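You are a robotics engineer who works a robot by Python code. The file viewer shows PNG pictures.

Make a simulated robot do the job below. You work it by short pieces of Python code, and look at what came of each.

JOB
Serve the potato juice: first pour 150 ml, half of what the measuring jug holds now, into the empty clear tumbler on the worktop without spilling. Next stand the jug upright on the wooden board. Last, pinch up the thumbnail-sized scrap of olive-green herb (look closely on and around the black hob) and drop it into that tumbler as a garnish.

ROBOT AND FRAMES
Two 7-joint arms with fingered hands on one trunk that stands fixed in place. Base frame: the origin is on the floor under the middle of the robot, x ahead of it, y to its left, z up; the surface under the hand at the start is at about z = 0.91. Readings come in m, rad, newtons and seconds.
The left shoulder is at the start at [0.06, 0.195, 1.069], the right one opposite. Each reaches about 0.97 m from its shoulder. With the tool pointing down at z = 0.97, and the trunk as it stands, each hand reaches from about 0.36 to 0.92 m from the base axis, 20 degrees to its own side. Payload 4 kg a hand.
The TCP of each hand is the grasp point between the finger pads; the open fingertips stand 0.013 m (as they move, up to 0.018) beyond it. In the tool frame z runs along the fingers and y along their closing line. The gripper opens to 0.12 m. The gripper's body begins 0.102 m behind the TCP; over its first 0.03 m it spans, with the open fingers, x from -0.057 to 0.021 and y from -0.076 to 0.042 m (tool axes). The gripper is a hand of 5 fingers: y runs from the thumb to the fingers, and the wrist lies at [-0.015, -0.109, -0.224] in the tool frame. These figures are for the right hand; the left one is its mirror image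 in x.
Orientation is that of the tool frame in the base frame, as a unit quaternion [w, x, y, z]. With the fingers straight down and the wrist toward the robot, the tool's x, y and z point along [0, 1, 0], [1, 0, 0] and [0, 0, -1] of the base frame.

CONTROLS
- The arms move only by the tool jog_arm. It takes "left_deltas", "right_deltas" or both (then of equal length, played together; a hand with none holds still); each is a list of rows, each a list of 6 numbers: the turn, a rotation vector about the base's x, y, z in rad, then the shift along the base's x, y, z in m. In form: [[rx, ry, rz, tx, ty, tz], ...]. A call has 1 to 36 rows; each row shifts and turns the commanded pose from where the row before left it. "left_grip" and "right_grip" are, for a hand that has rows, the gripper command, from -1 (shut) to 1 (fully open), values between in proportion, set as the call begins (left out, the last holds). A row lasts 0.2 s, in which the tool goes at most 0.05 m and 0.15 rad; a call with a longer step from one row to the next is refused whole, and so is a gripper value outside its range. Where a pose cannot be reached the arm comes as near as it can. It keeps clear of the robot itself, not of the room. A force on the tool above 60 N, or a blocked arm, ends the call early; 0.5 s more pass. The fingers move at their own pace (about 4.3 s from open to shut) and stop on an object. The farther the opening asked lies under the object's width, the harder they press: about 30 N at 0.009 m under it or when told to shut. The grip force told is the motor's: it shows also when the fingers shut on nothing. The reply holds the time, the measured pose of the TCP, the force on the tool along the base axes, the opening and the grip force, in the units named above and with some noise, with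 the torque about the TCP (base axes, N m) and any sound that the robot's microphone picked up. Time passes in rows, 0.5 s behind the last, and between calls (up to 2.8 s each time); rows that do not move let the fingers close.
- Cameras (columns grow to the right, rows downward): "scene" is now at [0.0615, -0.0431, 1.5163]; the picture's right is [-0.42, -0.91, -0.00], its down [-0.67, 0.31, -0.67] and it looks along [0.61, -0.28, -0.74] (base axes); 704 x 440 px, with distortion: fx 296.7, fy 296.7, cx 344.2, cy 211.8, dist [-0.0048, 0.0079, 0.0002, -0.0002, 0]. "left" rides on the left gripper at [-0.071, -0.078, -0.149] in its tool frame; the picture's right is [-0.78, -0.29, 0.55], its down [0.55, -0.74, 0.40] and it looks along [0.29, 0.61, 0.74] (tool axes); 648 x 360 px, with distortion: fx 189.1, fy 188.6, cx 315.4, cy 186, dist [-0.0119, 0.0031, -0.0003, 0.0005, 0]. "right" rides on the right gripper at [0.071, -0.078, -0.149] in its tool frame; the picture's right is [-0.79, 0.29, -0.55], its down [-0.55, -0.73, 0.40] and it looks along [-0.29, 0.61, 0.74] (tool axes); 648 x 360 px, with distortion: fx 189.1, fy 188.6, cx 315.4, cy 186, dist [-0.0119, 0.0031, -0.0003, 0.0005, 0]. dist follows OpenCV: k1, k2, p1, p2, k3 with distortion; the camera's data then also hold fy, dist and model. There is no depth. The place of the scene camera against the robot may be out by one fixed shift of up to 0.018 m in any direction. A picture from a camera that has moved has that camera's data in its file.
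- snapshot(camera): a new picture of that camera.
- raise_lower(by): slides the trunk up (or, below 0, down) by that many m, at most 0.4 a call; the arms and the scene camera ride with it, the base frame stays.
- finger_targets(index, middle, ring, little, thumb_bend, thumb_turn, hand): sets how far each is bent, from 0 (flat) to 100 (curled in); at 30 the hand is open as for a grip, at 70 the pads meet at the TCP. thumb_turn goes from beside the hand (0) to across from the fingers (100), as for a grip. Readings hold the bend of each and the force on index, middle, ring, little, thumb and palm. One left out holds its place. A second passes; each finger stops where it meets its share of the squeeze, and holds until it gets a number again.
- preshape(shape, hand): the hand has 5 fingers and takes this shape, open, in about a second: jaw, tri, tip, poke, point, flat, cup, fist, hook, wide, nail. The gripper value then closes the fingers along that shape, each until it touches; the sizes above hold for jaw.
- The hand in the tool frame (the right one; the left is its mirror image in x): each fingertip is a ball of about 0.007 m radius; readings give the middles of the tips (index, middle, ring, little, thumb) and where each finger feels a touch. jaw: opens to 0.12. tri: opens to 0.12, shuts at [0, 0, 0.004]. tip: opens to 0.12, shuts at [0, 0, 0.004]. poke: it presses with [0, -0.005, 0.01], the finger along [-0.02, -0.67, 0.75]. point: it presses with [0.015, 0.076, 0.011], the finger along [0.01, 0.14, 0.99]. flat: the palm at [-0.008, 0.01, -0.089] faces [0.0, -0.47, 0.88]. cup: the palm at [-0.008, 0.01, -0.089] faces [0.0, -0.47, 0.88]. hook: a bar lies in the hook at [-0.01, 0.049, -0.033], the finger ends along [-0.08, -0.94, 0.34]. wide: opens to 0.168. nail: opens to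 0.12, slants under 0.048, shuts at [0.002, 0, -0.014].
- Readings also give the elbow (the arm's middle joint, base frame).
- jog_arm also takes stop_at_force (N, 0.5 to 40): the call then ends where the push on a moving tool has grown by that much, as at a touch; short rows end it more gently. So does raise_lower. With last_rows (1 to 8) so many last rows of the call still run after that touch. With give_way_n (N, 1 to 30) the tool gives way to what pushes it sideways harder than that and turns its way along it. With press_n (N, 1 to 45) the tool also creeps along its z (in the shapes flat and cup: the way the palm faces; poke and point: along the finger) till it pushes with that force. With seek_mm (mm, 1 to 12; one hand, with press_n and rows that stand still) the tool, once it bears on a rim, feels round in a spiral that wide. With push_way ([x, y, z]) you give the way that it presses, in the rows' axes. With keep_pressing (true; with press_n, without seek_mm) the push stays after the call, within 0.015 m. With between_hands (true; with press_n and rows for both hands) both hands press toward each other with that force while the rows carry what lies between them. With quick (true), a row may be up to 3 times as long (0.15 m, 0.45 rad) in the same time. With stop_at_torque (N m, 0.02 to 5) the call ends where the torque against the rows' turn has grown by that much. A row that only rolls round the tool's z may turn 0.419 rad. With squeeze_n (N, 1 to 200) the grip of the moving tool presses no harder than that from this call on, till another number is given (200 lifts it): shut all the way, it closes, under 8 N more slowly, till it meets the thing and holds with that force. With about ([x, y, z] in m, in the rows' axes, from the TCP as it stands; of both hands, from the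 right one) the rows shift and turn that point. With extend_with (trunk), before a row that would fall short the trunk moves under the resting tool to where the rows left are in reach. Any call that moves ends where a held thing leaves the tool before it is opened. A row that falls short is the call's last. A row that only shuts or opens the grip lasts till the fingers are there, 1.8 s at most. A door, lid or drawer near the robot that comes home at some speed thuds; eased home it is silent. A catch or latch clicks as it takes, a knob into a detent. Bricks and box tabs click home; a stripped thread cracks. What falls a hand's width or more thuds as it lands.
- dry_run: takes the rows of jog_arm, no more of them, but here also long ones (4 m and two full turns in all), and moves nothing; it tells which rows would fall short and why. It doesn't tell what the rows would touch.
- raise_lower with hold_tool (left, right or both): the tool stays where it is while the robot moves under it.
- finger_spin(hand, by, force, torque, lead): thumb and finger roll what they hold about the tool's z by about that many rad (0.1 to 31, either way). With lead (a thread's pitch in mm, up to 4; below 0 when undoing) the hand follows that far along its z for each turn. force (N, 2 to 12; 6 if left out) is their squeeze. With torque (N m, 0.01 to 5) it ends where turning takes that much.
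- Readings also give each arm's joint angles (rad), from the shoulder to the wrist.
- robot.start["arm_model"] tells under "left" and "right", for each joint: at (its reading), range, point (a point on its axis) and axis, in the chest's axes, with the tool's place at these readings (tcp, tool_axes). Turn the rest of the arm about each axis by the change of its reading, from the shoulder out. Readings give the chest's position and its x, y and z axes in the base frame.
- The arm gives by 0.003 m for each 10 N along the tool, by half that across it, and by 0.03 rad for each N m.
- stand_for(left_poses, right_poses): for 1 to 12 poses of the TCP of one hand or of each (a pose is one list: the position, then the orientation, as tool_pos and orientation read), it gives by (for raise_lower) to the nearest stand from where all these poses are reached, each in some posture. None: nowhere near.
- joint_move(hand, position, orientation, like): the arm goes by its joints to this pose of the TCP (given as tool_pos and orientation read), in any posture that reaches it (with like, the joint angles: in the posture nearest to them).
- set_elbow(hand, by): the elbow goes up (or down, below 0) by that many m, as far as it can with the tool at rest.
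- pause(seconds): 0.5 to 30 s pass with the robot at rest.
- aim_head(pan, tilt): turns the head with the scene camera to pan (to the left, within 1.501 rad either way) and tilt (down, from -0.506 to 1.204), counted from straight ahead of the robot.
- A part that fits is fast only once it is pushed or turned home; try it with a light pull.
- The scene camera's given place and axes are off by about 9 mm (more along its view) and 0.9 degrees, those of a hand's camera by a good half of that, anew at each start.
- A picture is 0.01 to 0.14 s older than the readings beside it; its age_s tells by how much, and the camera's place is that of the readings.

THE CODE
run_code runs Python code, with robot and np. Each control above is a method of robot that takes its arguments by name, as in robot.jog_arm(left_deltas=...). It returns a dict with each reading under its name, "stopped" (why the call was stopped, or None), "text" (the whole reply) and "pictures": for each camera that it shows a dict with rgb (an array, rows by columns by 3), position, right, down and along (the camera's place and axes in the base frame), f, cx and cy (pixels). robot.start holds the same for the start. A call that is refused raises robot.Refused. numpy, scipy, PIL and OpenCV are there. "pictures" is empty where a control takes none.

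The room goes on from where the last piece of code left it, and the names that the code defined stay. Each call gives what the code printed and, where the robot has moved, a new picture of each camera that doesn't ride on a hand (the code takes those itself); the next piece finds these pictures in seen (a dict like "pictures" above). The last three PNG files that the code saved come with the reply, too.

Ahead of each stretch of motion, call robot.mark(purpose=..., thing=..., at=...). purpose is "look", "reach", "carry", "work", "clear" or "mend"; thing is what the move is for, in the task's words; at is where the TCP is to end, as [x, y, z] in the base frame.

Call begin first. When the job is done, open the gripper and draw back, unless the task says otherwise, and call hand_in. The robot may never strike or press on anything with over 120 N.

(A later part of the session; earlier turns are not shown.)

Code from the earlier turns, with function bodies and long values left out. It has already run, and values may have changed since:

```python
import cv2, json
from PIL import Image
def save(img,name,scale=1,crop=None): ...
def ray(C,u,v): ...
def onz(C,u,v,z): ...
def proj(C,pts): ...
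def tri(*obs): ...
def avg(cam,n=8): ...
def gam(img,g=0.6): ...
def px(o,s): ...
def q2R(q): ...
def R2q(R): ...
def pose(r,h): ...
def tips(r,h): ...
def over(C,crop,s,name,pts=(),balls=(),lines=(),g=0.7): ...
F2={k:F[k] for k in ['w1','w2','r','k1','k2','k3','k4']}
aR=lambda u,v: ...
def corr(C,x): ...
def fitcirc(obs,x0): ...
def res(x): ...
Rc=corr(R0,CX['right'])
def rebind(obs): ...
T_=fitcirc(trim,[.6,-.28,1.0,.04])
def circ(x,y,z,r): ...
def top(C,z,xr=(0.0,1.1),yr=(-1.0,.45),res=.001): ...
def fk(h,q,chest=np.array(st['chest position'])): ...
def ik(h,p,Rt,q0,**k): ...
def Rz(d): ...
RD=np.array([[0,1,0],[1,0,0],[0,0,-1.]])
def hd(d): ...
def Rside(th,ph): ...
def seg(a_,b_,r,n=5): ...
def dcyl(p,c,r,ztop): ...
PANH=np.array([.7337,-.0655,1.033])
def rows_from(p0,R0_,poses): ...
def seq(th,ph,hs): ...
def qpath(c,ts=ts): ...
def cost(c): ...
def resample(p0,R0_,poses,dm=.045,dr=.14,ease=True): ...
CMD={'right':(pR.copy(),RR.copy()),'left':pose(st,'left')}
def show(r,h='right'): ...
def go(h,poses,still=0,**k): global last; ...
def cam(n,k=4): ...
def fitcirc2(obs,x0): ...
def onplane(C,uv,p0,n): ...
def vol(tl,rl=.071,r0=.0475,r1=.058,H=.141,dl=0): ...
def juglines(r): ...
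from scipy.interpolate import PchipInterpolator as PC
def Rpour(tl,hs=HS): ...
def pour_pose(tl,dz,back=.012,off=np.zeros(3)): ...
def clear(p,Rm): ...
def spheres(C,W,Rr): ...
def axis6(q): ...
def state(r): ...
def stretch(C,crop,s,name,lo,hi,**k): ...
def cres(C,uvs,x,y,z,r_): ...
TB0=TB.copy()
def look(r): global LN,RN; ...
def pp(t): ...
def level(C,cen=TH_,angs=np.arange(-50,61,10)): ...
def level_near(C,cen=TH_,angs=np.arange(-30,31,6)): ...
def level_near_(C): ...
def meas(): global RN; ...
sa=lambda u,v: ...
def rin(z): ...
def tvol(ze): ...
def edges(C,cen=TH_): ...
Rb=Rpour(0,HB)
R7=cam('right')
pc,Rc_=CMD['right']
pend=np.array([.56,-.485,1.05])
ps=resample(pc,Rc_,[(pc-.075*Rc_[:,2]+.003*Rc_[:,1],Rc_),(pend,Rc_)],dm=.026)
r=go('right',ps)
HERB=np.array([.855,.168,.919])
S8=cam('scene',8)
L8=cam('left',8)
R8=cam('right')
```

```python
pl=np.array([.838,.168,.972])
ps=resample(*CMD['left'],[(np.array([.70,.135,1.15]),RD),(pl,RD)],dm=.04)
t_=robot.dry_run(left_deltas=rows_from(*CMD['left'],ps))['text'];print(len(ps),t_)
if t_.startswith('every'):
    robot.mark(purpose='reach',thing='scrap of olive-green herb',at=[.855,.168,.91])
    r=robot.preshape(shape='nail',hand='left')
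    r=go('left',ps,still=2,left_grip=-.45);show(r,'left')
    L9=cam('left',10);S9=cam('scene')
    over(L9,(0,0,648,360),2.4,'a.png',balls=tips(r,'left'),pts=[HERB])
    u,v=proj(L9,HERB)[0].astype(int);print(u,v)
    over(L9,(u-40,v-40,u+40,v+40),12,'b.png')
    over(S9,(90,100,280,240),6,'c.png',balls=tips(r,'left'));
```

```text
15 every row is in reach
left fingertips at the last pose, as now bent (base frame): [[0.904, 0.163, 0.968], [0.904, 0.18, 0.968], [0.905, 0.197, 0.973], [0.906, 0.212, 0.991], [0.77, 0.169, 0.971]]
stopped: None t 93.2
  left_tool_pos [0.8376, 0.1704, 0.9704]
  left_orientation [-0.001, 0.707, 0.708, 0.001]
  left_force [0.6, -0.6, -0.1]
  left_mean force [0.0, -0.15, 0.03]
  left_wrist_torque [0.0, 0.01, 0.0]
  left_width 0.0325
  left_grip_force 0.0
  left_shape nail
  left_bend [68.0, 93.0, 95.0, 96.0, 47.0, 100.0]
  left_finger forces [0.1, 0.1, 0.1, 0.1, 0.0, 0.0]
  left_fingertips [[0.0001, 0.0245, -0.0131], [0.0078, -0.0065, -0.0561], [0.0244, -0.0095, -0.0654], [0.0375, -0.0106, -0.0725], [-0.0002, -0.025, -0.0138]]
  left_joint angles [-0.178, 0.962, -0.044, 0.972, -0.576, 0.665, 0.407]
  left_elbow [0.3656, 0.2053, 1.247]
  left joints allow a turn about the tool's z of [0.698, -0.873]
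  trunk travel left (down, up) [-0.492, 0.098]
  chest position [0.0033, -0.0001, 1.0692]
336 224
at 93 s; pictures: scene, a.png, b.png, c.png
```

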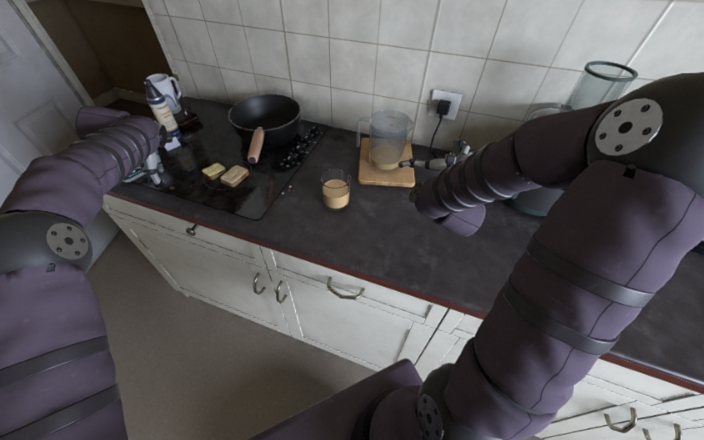

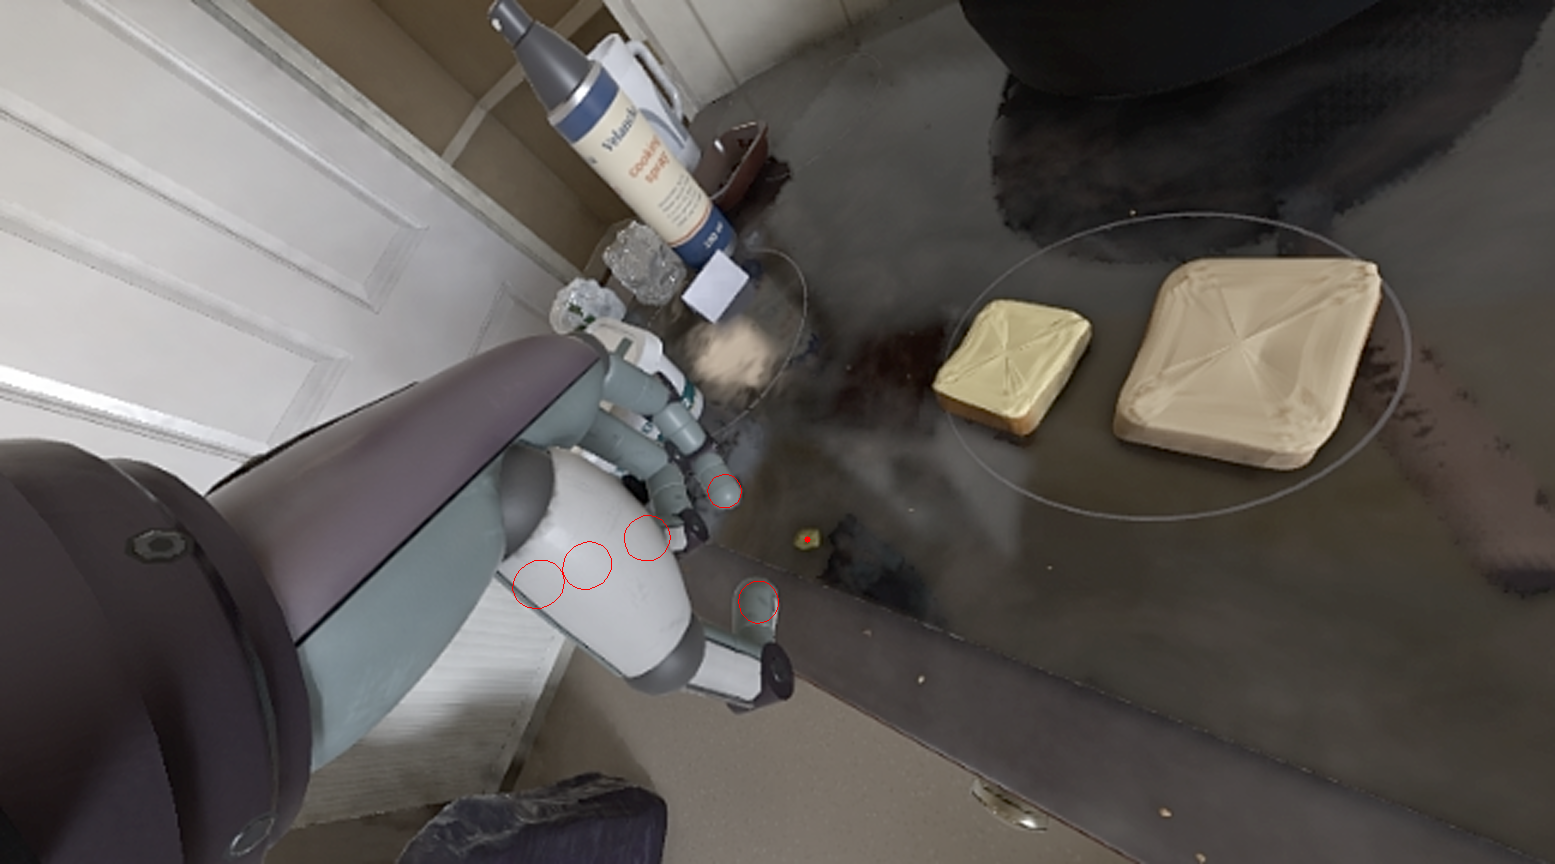

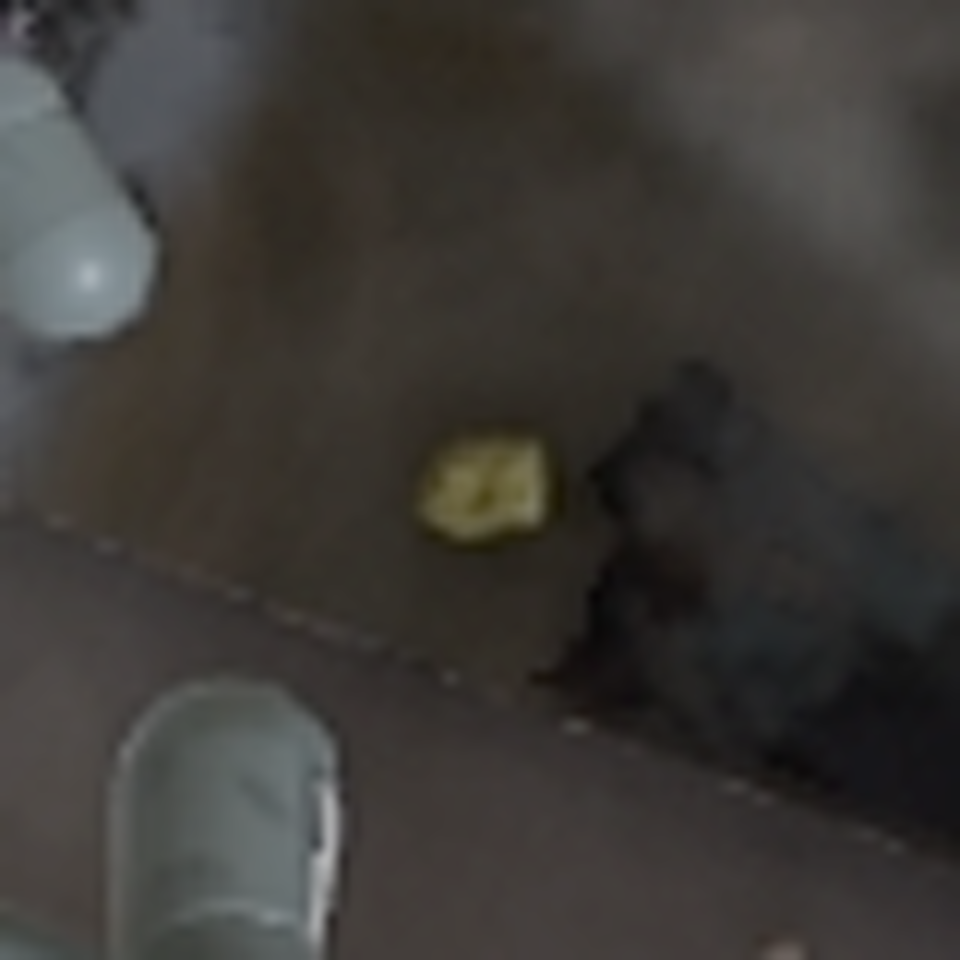

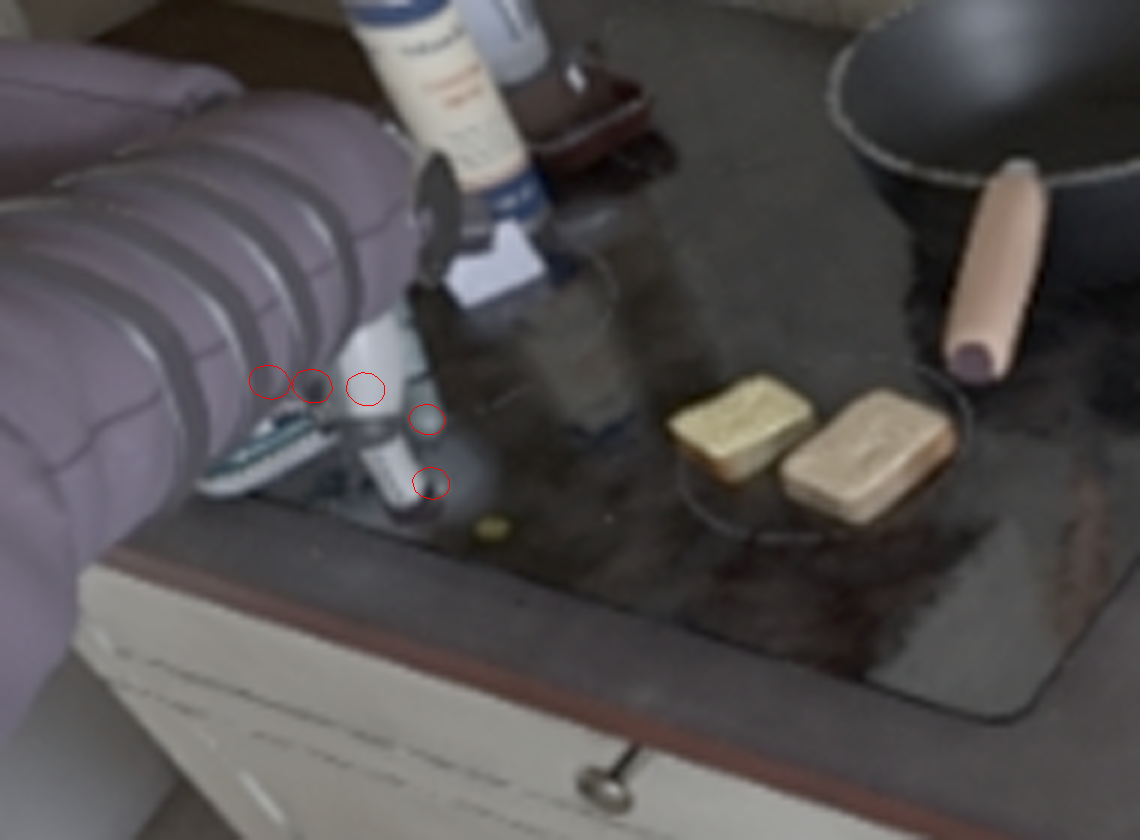

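```python
hp=px((u-40,v-40),12)
print(tri((L9,*hp(485,488)),(S9,*px((90,100),6)(492,527)),(Rc,*F2['herb'][1])))
print(onz(L9,*hp(485,488),.918),onz(L9,*hp(485,488),.920))
print('edge',onz(L9,*hp(105,545),.916),onz(L9,*hp(575,725),.916))
m=top(L9,.919,(.815,.895),(.128,.208),.0001)
for k in range(0,801,100): cv2.line(m,(0,k),(800,k),(0,110,0),1);cv2.line(m,(k,0),(k,800),(0,110,0),1)
Image.fromarray(m).save('a.png')
p,Rm=pose(last,'left')
print('thumb IP',Rm.T@(tri((L9,765/2.4,683/2.4),(S9,*px((90,100),6)(410,503)))[0]-p))
```

```text
(array([0.855 , 0.168 , 0.9199]), [np.float64(0.0003145097356672326), np.float64(0.00040681783907482385), np.float64(0.00032452467839946944)])
[0.856  0.1683 0.918 ] [0.855  0.1676 0.92  ]
edge [0.8751 0.2147 0.916 ] [0.8305 0.1698 0.916 ]
thumb IP [ 0.0022 -0.0521 -0.0245]
at 93 s; pictures: a.png
```

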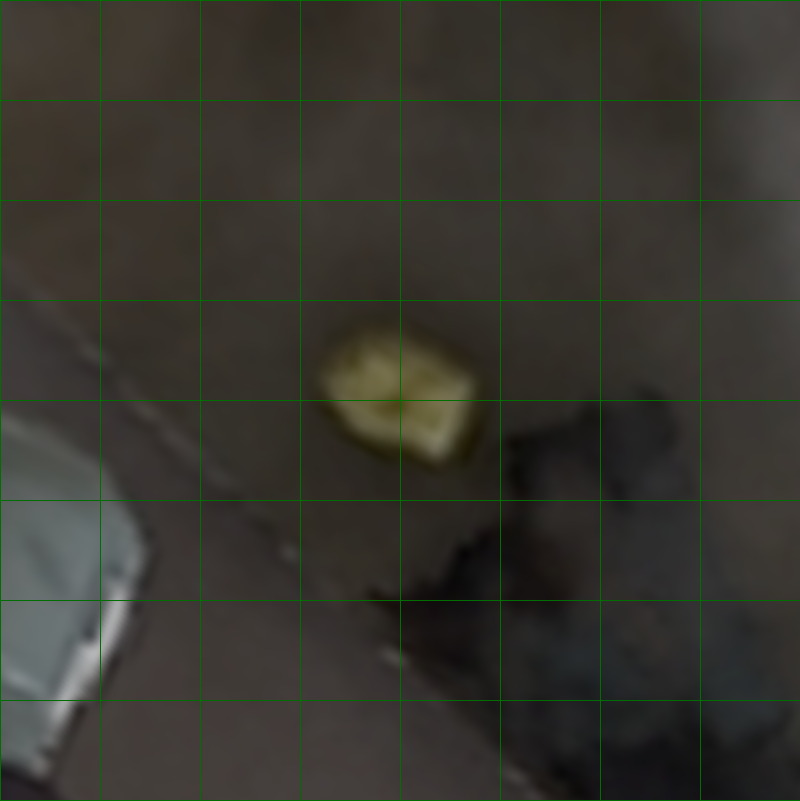

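```python
HERB=np.array([.8555,.168,.919]);Rh=Rz(-21)@RD
p,Rm=pose(last,'left');off=p-CMD['left'][0];print(off)
ph=np.array([.8555,.168,.919])-off*np.array([1,.7,.5])
ps=resample(*CMD['left'],[(ph+[-.001,0,.016],Rh),(ph,Rh)],dm=.014,dr=.1)
t_=robot.dry_run(left_deltas=rows_from(*CMD['left'],ps+[(ph-[0,0,.015],Rh),(ph+[0,0,.04],Rh)]))['text'];print(len(ps),t_)
if t_.startswith('every'):
    r=go('left',ps,still=2,left_grip=-.64);show(r,'left')
    LA=cam('left',8);u,v=proj(LA,HERB)[0].astype(int);print(u,v,tips(r,'left')[[0,4]],tips(r,'left')[[0,4]].mean(0))
    over(LA,(u-40,v-40,u+40,v+40),12,'a.png',balls=tips(r,'left')[[0,4]],pts=[HERB])
    SA=cam('scene');over(SA,(140,160,205,215),14,'b.png',balls=tips(r,'left')[[0,4]],pts=[HERB]);
```

```text
[-0.0004  0.0024 -0.0016]
7 every row is in reach
left fingertips at the last pose, as now bent (base frame): [[0.877, 0.158, 0.973], [0.851, 0.177, 1.016], [0.854, 0.193, 1.025], [0.858, 0.205, 1.033], [0.832, 0.176, 0.974]]
stopped: None t 95.1
  left_tool_pos [0.8563, 0.1678, 0.92]
  left_orientation [-0.002, 0.824, 0.566, 0.001]
  left_force [-0.2, 0.0, 0.6]
  left_mean force [0.4, 0.22, 0.33]
  left_wrist_torque [0.02, 0.03, 0.02]
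  left_width 0.0215
  left_grip_force 0.1
  left_shape nail
  left_bend [71.0, 93.0, 95.0, 96.0, 51.0, 100.0]
  left_finger forces [0.0, 0.0, 0.0, 0.0, 0.1, 0.1]
  left_fingertips [[-0.0002, 0.0177, -0.0121], [0.0083, -0.0081, -0.0568], [0.0244, -0.0095, -0.0654], [0.0375, -0.0106, -0.0725], [-0.0011, -0.0189, -0.0138]]
  left_joint angles [0.01, 1.133, 0.297, 0.716, -0.541, 0.759, -0.145]
  left_elbow [0.3932, 0.2261, 1.1809]
  left joints allow a turn about the tool's z of [0.175, -1.047]
  trunk travel left (down, up) [-0.492, 0.098]
  chest position [0.0034, -0.0, 1.0692]
316 229 [[0.8728 0.1612 0.9321]
 [0.8383 0.1735 0.9338]] [0.8555 0.1674 0.9329]
at 95 s; pictures: scene, a.png, b.png
```

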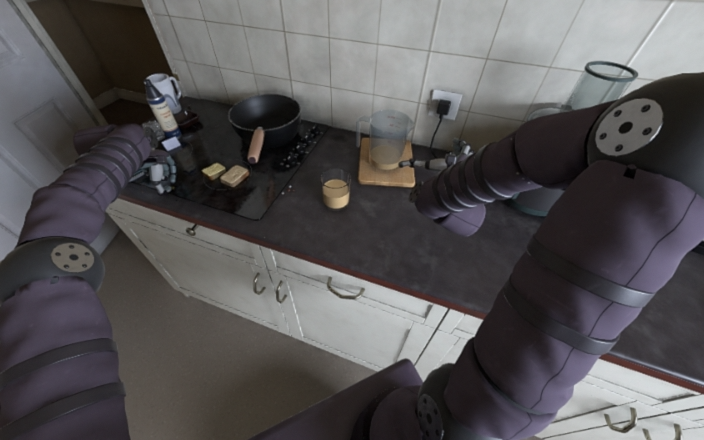

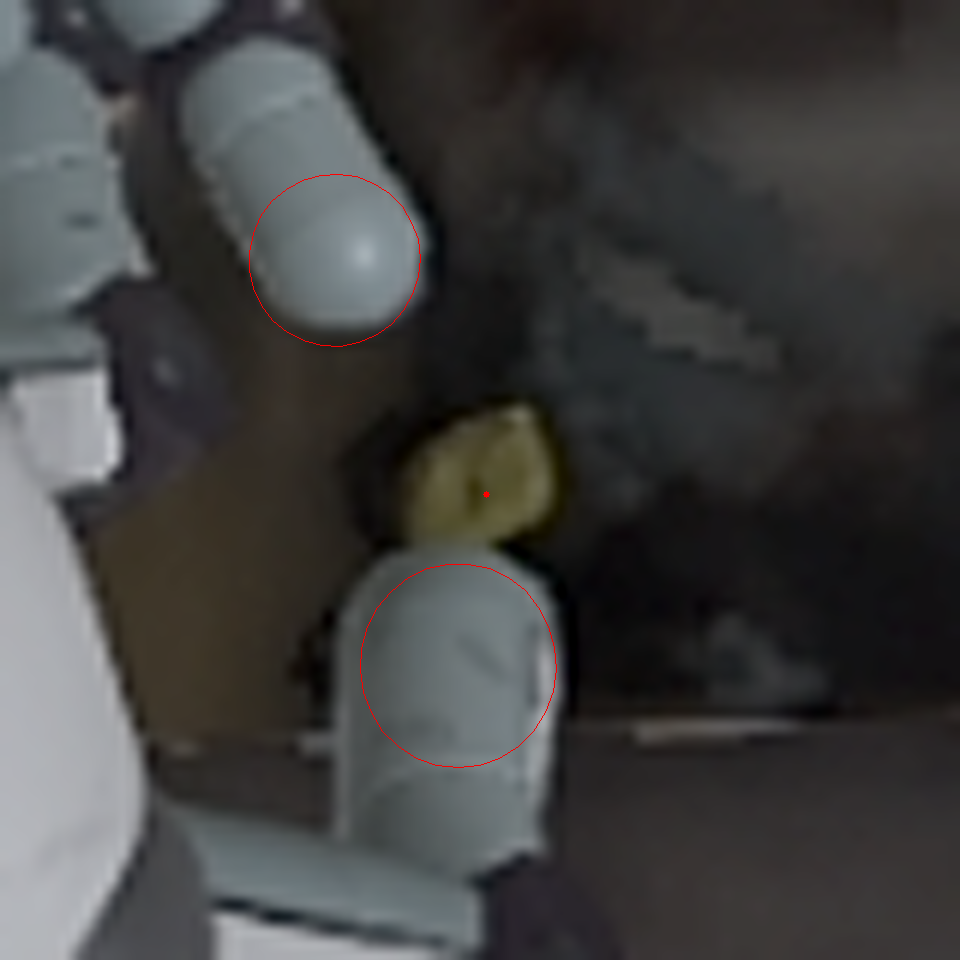

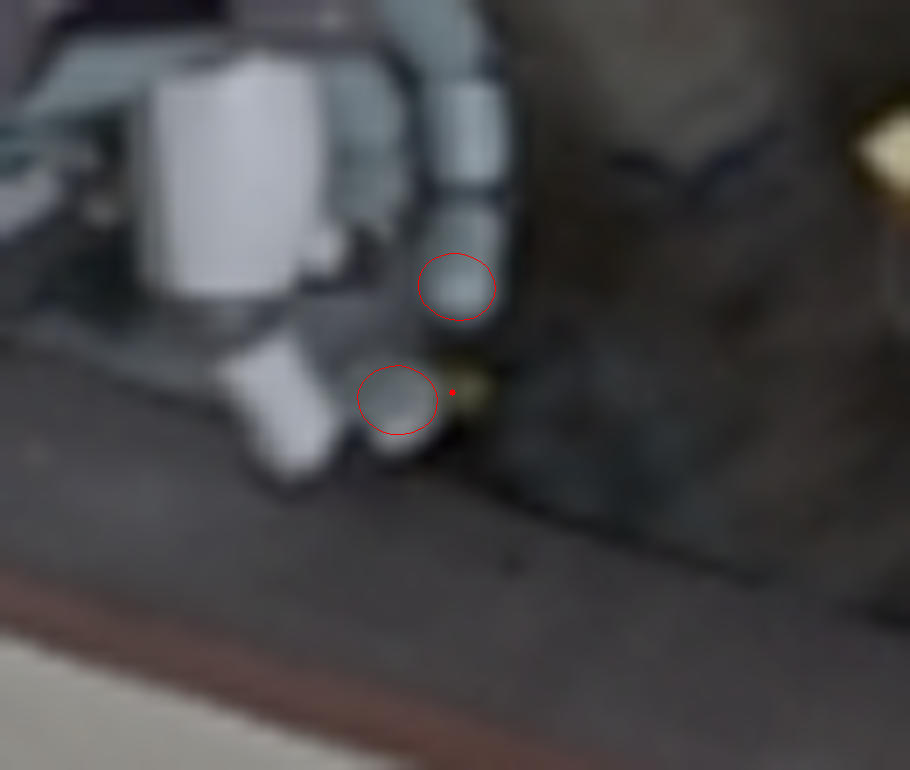

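```python
pc,Rc_=CMD['left']
r=go('left',[(pc+[0,.0002,-.003],Rc_),(pc+[0,.0004,-.0055],Rc_)])
print(r['left_tool_pos'],r['left_force'],r['left_finger forces'])
r=go('left',[],still=6,press_n=3);show(r,'left')
LA=cam('left',4);u,v=proj(LA,HERB)[0].astype(int);print(u,v,tips(r,'left')[[0,4]],tips(r,'left')[[0,4]].mean(0))
over(LA,(u-40,v-40,u+40,v+40),12,'a.png',balls=tips(r,'left')[[0,4]],pts=[HERB]);
```

```text
[0.8558, 0.1674, 0.9161] [0.0, 0.2, -0.4] [0.0, 0.1, 0.0, 0.0, 0.0, 0.1]
stopped: None t 97.6
  left_tool_pos [0.8555, 0.1673, 0.9103]
  left_orientation [-0.001, 0.824, 0.566, 0.001]
  left_force [0.4, -1.2, 2.3]
  left_mean force [0.26, -0.07, 0.83]
  left_wrist_torque [0.01, -0.02, 0.01]
  left_width 0.0222
  left_grip_force 0.0
  left_shape nail
  left_bend [71.0, 93.0, 95.0, 96.0, 51.0, 100.0]
  left_finger forces [2.3, 0.0, 0.0, 0.0, 0.6, 0.0]
  left_fingertips [[-0.0006, 0.0179, -0.0147], [0.0083, -0.0081, -0.0568], [0.0244, -0.0095, -0.0654], [0.0375, -0.0106, -0.0725], [-0.0006, -0.0187, -0.0149]]
  left_touch [[-0.0045, 0.0132, -0.0077], None, None, None, [0.0006, -0.0164, -0.0073]]
  left_joint angles [0.016, 1.14, 0.29, 0.73, -0.538, 0.737, -0.145]
  left_elbow [0.3954, 0.2301, 1.1786]
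  left joints allow a turn about the tool's z of [0.175, -1.047]
  trunk travel left (down, up) [-0.492, 0.098]
  chest position [0.0032, -0.0001, 1.0692]
310 228 [[0.872  0.1603 0.925 ]
 [0.8378 0.1734 0.9252]] [0.8549 0.1668 0.9251]
at 98 s; pictures: scene, a.png
```

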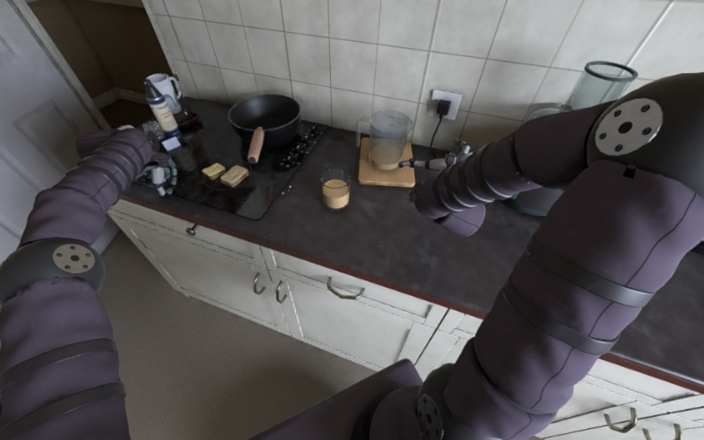

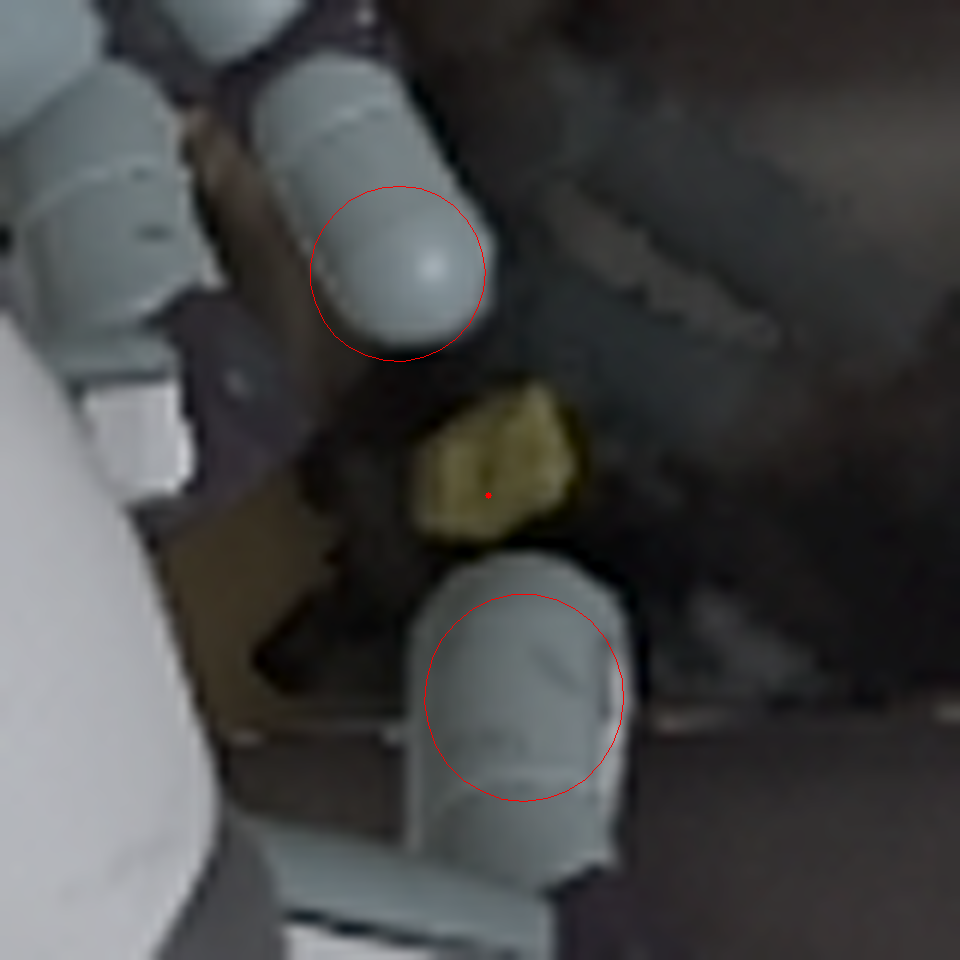

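```python
r=go('left',[],still=5,press_n=3,squeeze_n=5,left_grip=-1);show(r,'left')
LB=cam('left',4);over(LB,(u-40,v-40,u+40,v+40),12,'a.png',balls=tips(r,'left')[[0,4]]);
```

```text
stopped: None t 100.0
  left_tool_pos [0.8556, 0.1685, 0.9101]
  left_orientation [-0.001, 0.824, 0.567, 0.0]
  left_force [0.2, 0.8, 1.8]
  left_mean force [-0.57, 0.42, 2.86]
  left_wrist_torque [-0.01, 0.03, 0.05]
  left_width 0.005
  left_grip_force 5.3
  left_shape nail
  left_bend [74.0, 99.0, 100.0, 100.0, 53.0, 100.0]
  left_finger forces [5.9, 0.1, 0.0, 0.0, 5.5, 0.1]
  left_fingertips [[-0.0035, 0.0065, -0.0149], [0.0079, -0.0069, -0.0683], [0.024, -0.0079, -0.0766], [0.0376, -0.0071, -0.0814], [-0.0015, -0.0134, -0.0151]]
  left_touch [[-0.0017, 0.0027, -0.01], None, None, None, [-0.0011, -0.0077, -0.0105]]
  left_joint angles [0.016, 1.138, 0.29, 0.73, -0.538, 0.738, -0.145]
  left_elbow [0.3954, 0.2301, 1.1786]
  left joints allow a turn about the tool's z of [0.175, -1.047]
  trunk travel left (down, up) [-0.492, 0.098]
  chest position [0.0032, -0.0, 1.0692]
at 100 s; pictures: scene, a.png
```

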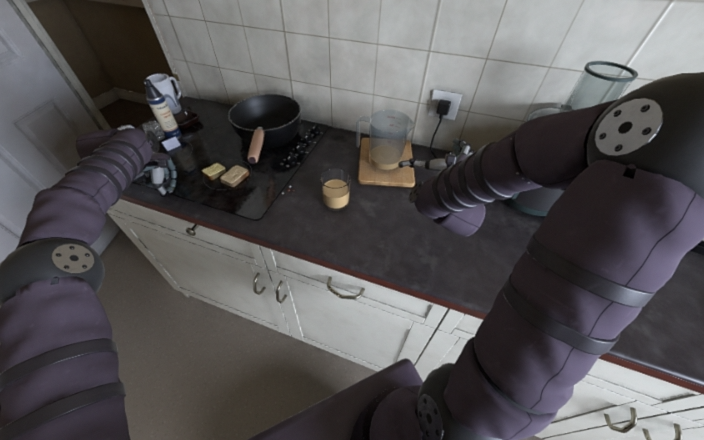

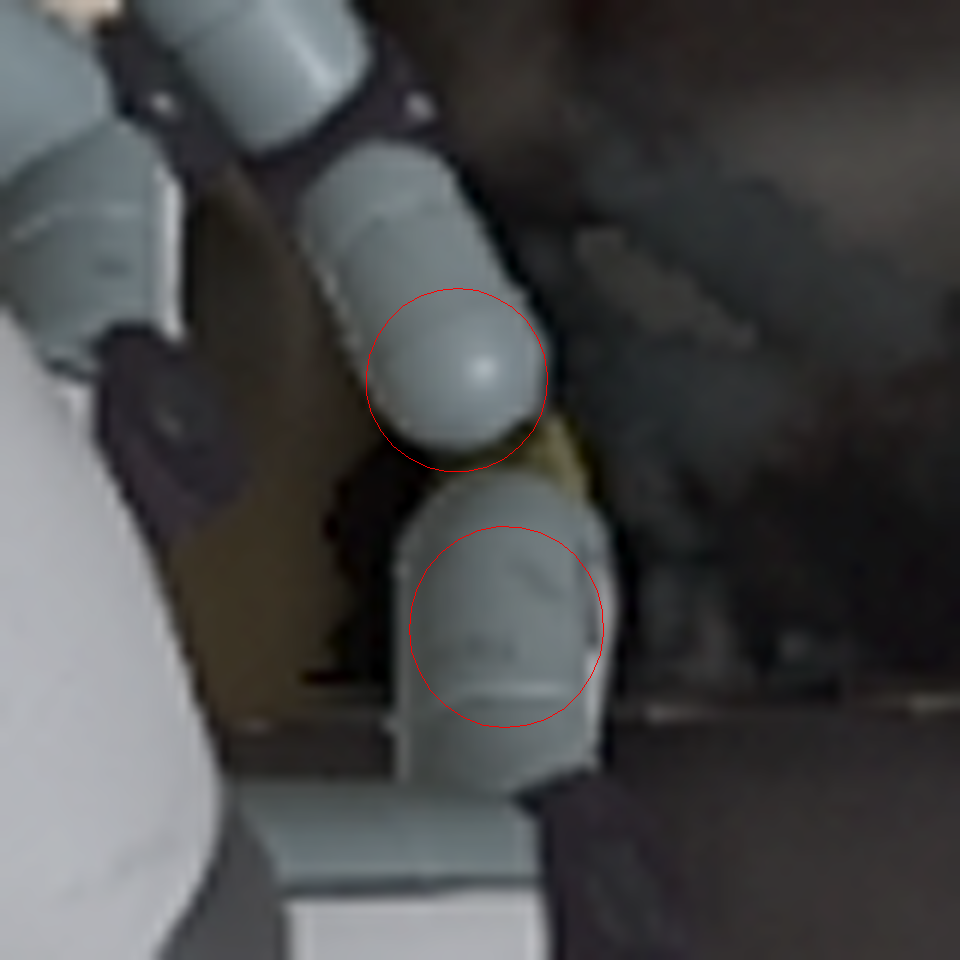

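```python
CMD['left']=(np.array([*CMD['left'][0][:2],.9098]),CMD['left'][1])
pc,Rc_=CMD['left']
robot.mark(purpose='carry',thing='scrap of olive-green herb into the tumbler',at=[.614,-.251,1.015])
r=go('left',[(pc+[0,0,d],Rc_) for d in (.004,.011,.019,.027,.035)]);show(r,'left')
LB=cam('left',4);over(LB,(u-40,v-40,u+50,v+40),11,'a.png')
SA=cam('scene');over(SA,(135,155,205,215),14,'b.png');
```

```text
stopped: None t 101.4
  left_tool_pos [0.8541, 0.1651, 0.945]
  left_orientation [-0.002, 0.824, 0.566, 0.001]
  left_force [-0.3, -0.1, 0.0]
  left_wrist_torque [-0.01, 0.01, -0.02]
  left_width 0.0043
  left_grip_force 4.8
  left_shape nail
  left_bend [74.0, 100.0, 100.0, 100.0, 53.0, 100.0]
  left_finger forces [5.1, 0.1, 0.0, 0.0, 5.7, 0.0]
  left_fingertips [[-0.0023, 0.0059, -0.0136], [0.0085, -0.0059, -0.068], [0.0247, -0.0069, -0.077], [0.0376, -0.0071, -0.0814], [-0.0015, -0.0134, -0.0151]]
  left_touch [[-0.0016, 0.0007, -0.0093], None, None, None, [-0.0014, -0.0084, -0.009]]
  left_joint angles [-0.003, 1.115, 0.305, 0.688, -0.538, 0.806, -0.147]
  left_elbow [0.3915, 0.226, 1.1895]
  left joints allow a turn about the tool's z of [0.175, -1.047]
  trunk travel left (down, up) [-0.492, 0.098]
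  chest position [0.0033, -0.0001, 1.0692]
at 101 s; pictures: scene, a.png, b.png
```

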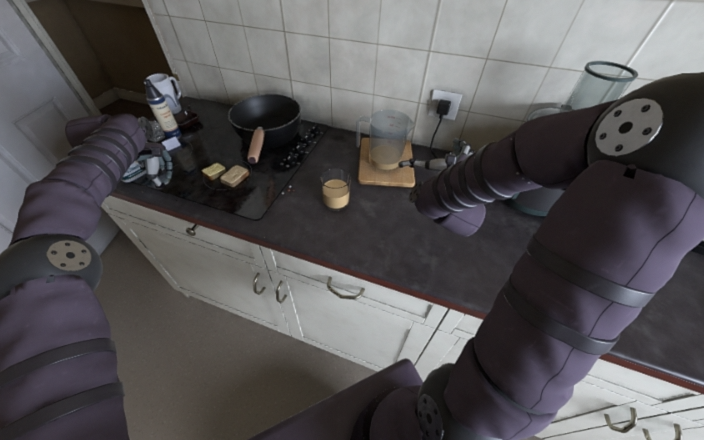

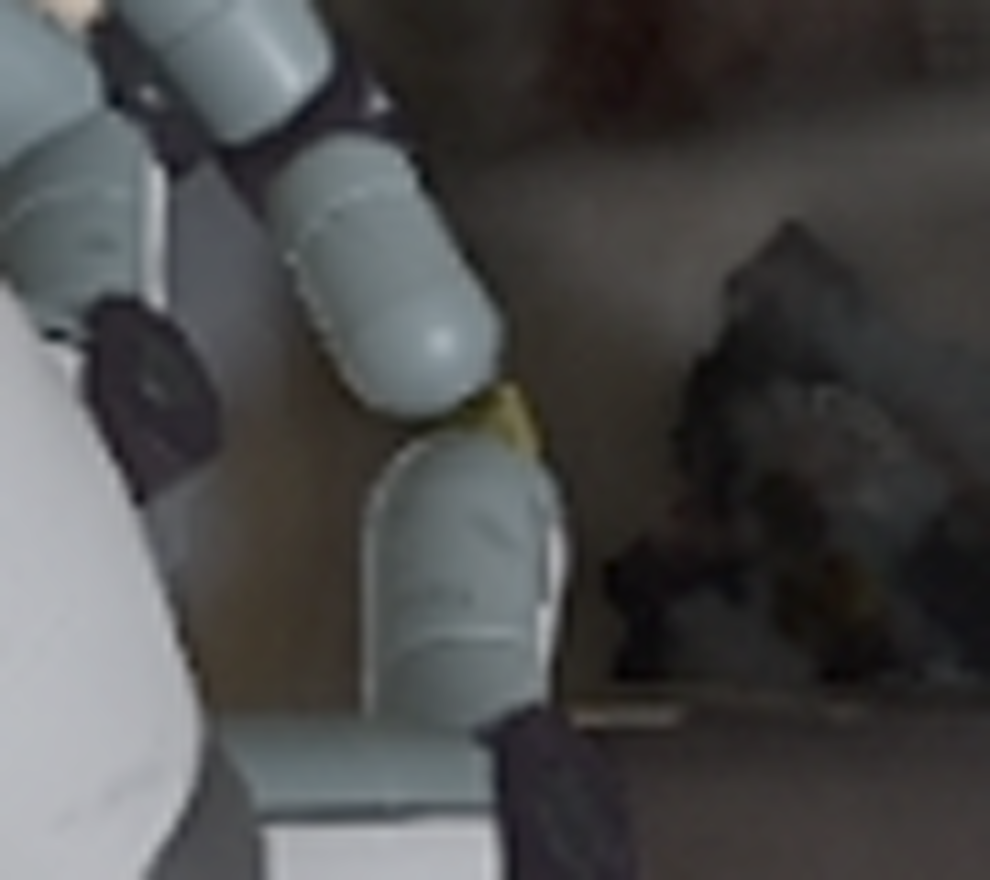

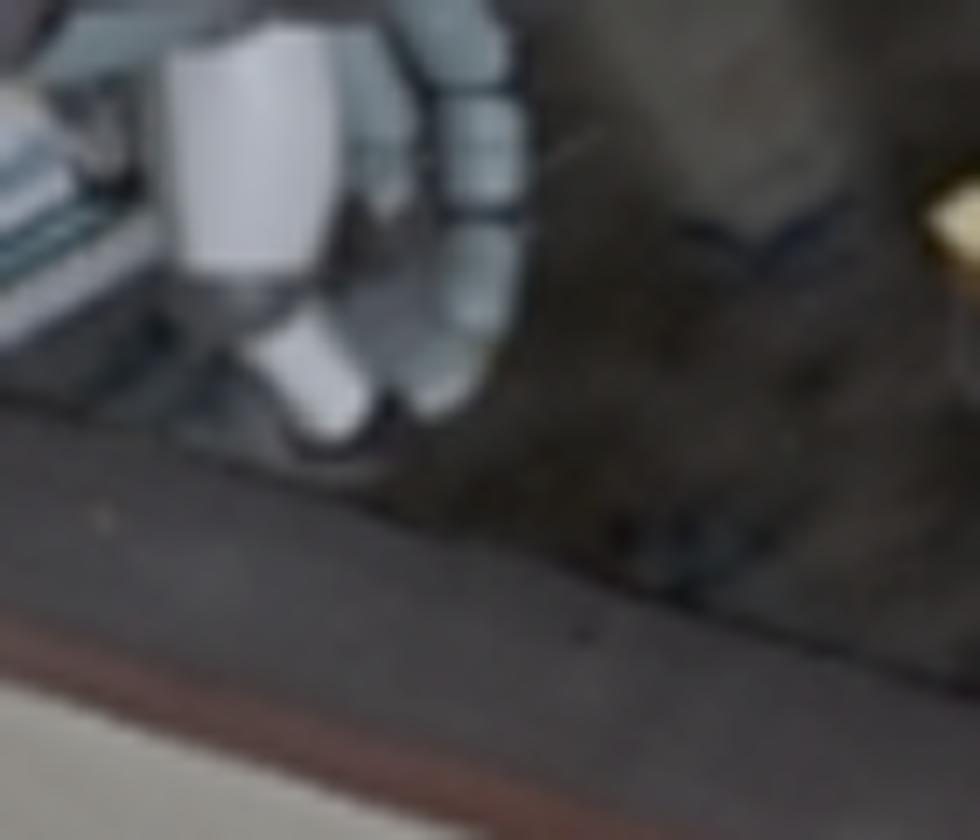

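```python
pc,Rc_=CMD['left'];Rd=Rz(-33)@RD
pd=np.array([.6138,-.251,1.017])-Rd@[-.0015,-.004,-.009];print(pd)
kn=np.array([[*pc,-21],[.76,.115,1.025,-22],[.645,-.02,1.072,-26],[.618,-.18,1.062,-31],[pd[0],pd[1]+.004,1.028,-33],[*pd,-33]])
f=PC([0,1.35,3.2,4.8,5.55,5.8],kn)
ps=resample(pc,Rc_,[(v[:3],Rz(v[3])@RD) for v in f(np.linspace(0,5.8,60))[1:]],dm=.03)
t_=robot.dry_run(left_deltas=rows_from(*CMD['left'],ps))['text'];print(len(ps),t_,min(np.linalg.norm(p-PANH) for p,_ in ps))
if t_.startswith('every'):
    robot.mark(purpose='carry',thing='scrap of olive-green herb into the tumbler',at=[float(v) for v in pd])
    r=go('left',ps);show(r,'left')
    p,Rm=pose(r,'left');hw=p+Rm@[-.0015,-.004,-.009];print(hw)
    LB=cam('left',4);over(LB,(220,140,440,330),6,'a.png',lines=[circ(*T_[0]),[hw,[hw[0],hw[1],.965]]])
    SA=cam('scene');over(SA,(270,120,400,240),8,'b.png',lines=[circ(*T_[0])],balls=tips(r,'left')[[0,4]]);
```

```text
[ 0.618  -0.2519  1.008 ]
22 every row is in reach
left fingertips at the last pose, as now bent (base frame): [[0.622, -0.256, 1.02], [0.617, -0.241, 1.075], [0.625, -0.227, 1.084], [0.631, -0.216, 1.089], [0.606, -0.246, 1.022]] 0.10533683760126833
stopped: None t 106.3
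  left_tool_pos [0.6171, -0.2526, 1.0078]
  left_orientation [0.002, 0.879, 0.476, 0.0]
  left_force [-0.6, -0.4, -0.1]
  left_wrist_torque [0.01, -0.01, -0.03]
  left_width 0.0038
  left_grip_force 4.9
  left_shape nail
  left_bend [75.0, 100.0, 100.0, 100.0, 53.0, 100.0]
  left_finger forces [4.7, 0.1, 0.1, 0.0, 5.3, 0.1]
  left_fingertips [[-0.0027, 0.0067, -0.0143], [0.0083, -0.0065, -0.0683], [0.0247, -0.0069, -0.077], [0.0376, -0.0071, -0.0814], [-0.0001, -0.0125, -0.0134]]
  left_touch [[-0.0008, 0.0001, -0.009], None, None, None, [-0.0007, -0.0083, -0.0074]]
  left_joint angles [-0.764, 0.89, 0.04, 1.379, -0.726, 0.572, 0.67]
  left_elbow [0.273, 0.0641, 1.3221]
  left joints allow a turn about the tool's z of [1.222, -1.396]
  trunk travel left (down, up) [-0.492, 0.098]
  chest position [0.0023, -0.0013, 1.0682]
[ 0.6129 -0.2516  1.0168]
at 106 s; pictures: scene, a.png, b.png
```

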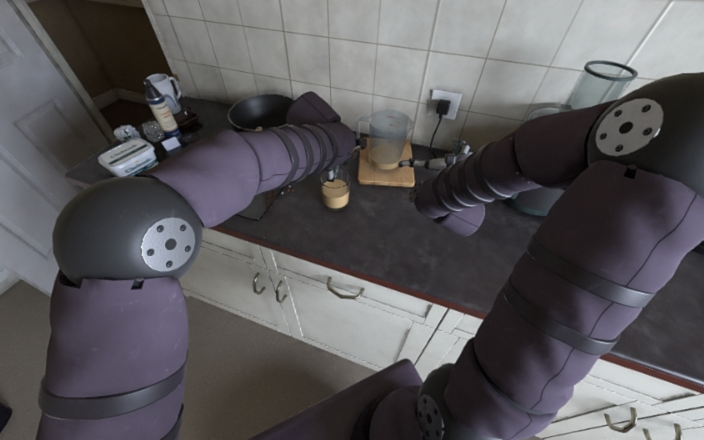

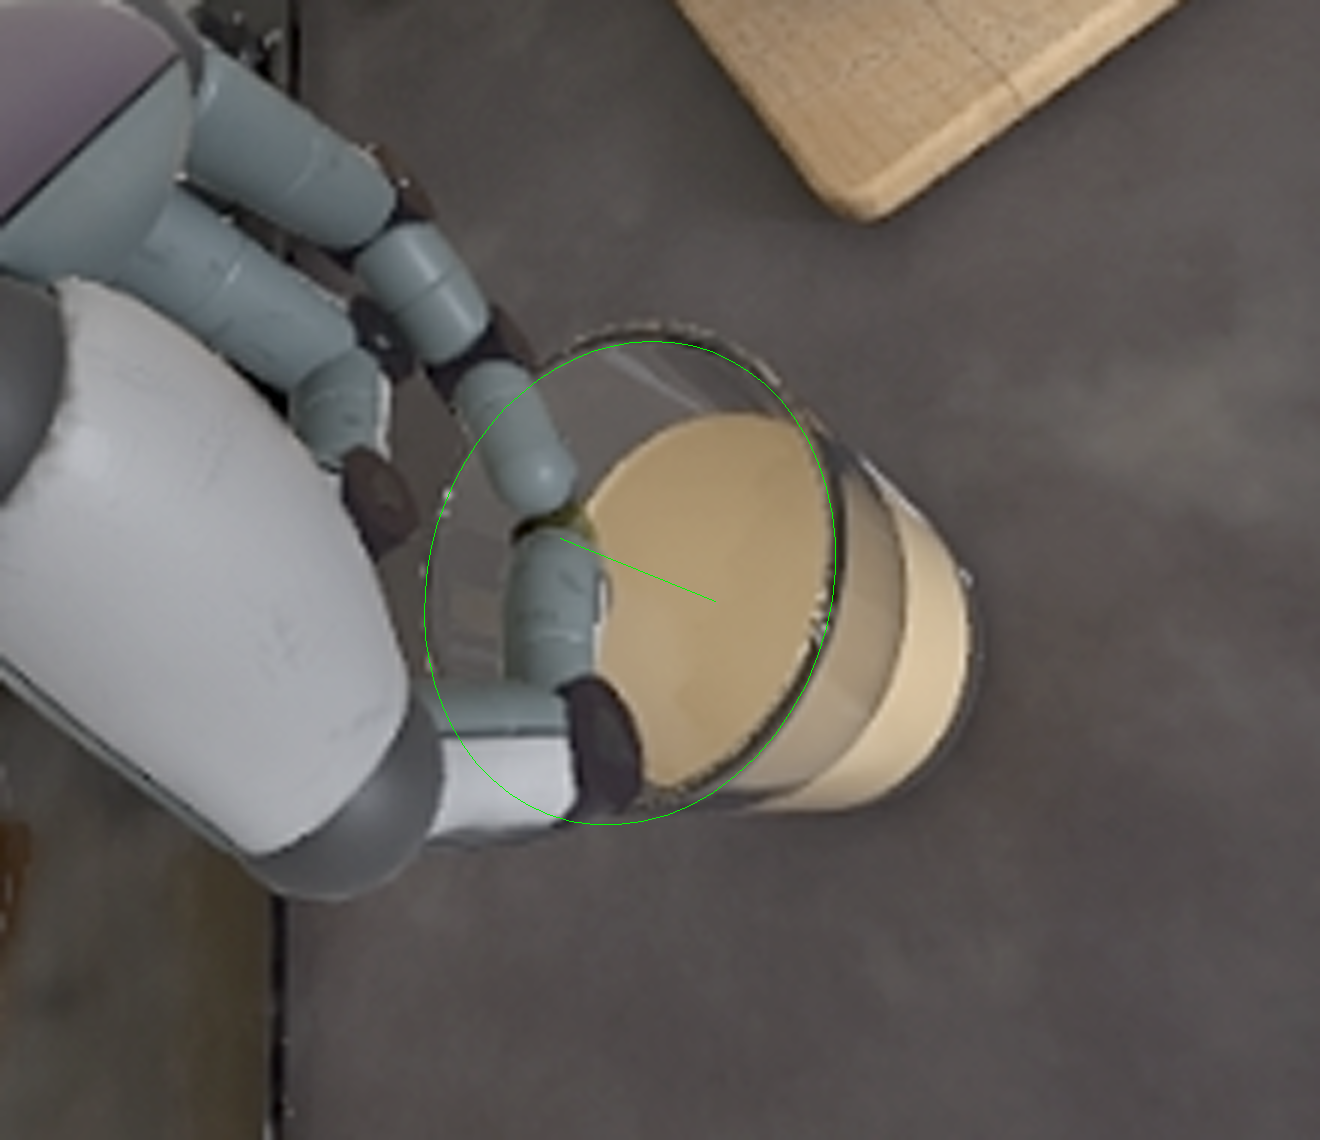

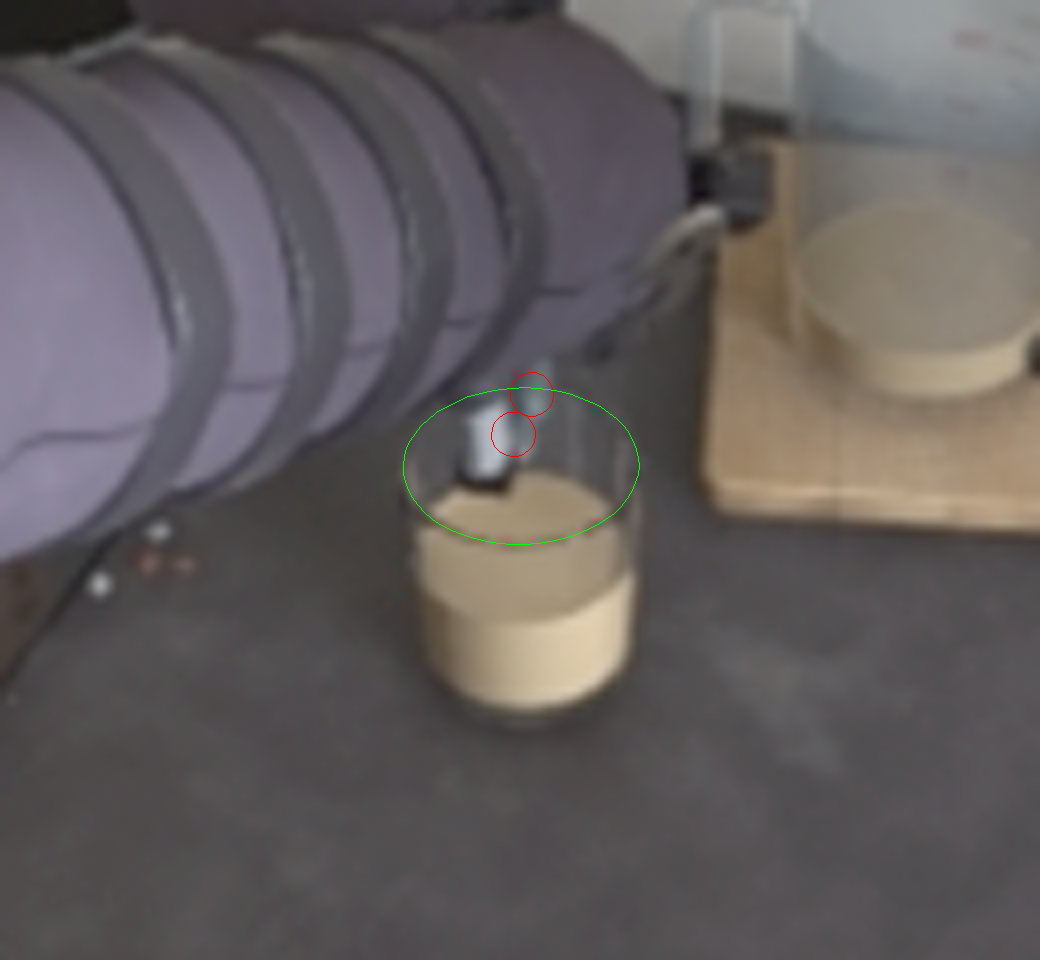

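```python
robot.mark(purpose='clear',thing='scrap of olive-green herb',at=[float(v) for v in pd])
r=go('left',[],still=3,left_grip=-.45);show(r,'left')
LB=cam('left',2);over(LB,(220,140,440,330),6,'a.png')
SA=cam('scene',2);over(SA,(270,120,400,240),8,'b.png');
```

```text
stopped: None t 107.8
  left_tool_pos [0.6172, -0.2525, 1.0078]
  left_orientation [0.002, 0.879, 0.476, 0.0]
  left_force [0.1, 0.4, 0.5]
  left_mean force [-0.12, 0.05, 0.01]
  left_wrist_torque [0.0, 0.01, 0.0]
  left_width 0.0334
  left_grip_force 0.2
  left_shape nail
  left_bend [68.0, 93.0, 95.0, 96.0, 47.0, 100.0]
  left_finger forces [0.0, 0.0, 0.0, 0.0, 0.0, 0.0]
  left_fingertips [[-0.0017, 0.0227, -0.0121], [0.008, -0.008, -0.0559], [0.0237, -0.0102, -0.066], [0.0367, -0.011, -0.0732], [-0.0002, -0.0251, -0.0139]]
  left_joint angles [-0.764, 0.89, 0.04, 1.379, -0.726, 0.571, 0.67]
  left_elbow [0.273, 0.0641, 1.3221]
  left joints allow a turn about the tool's z of [1.222, -1.396]
  trunk travel left (down, up) [-0.492, 0.098]
  chest position [0.0023, -0.0013, 1.0682]
at 108 s; pictures: scene, a.png, b.png
```

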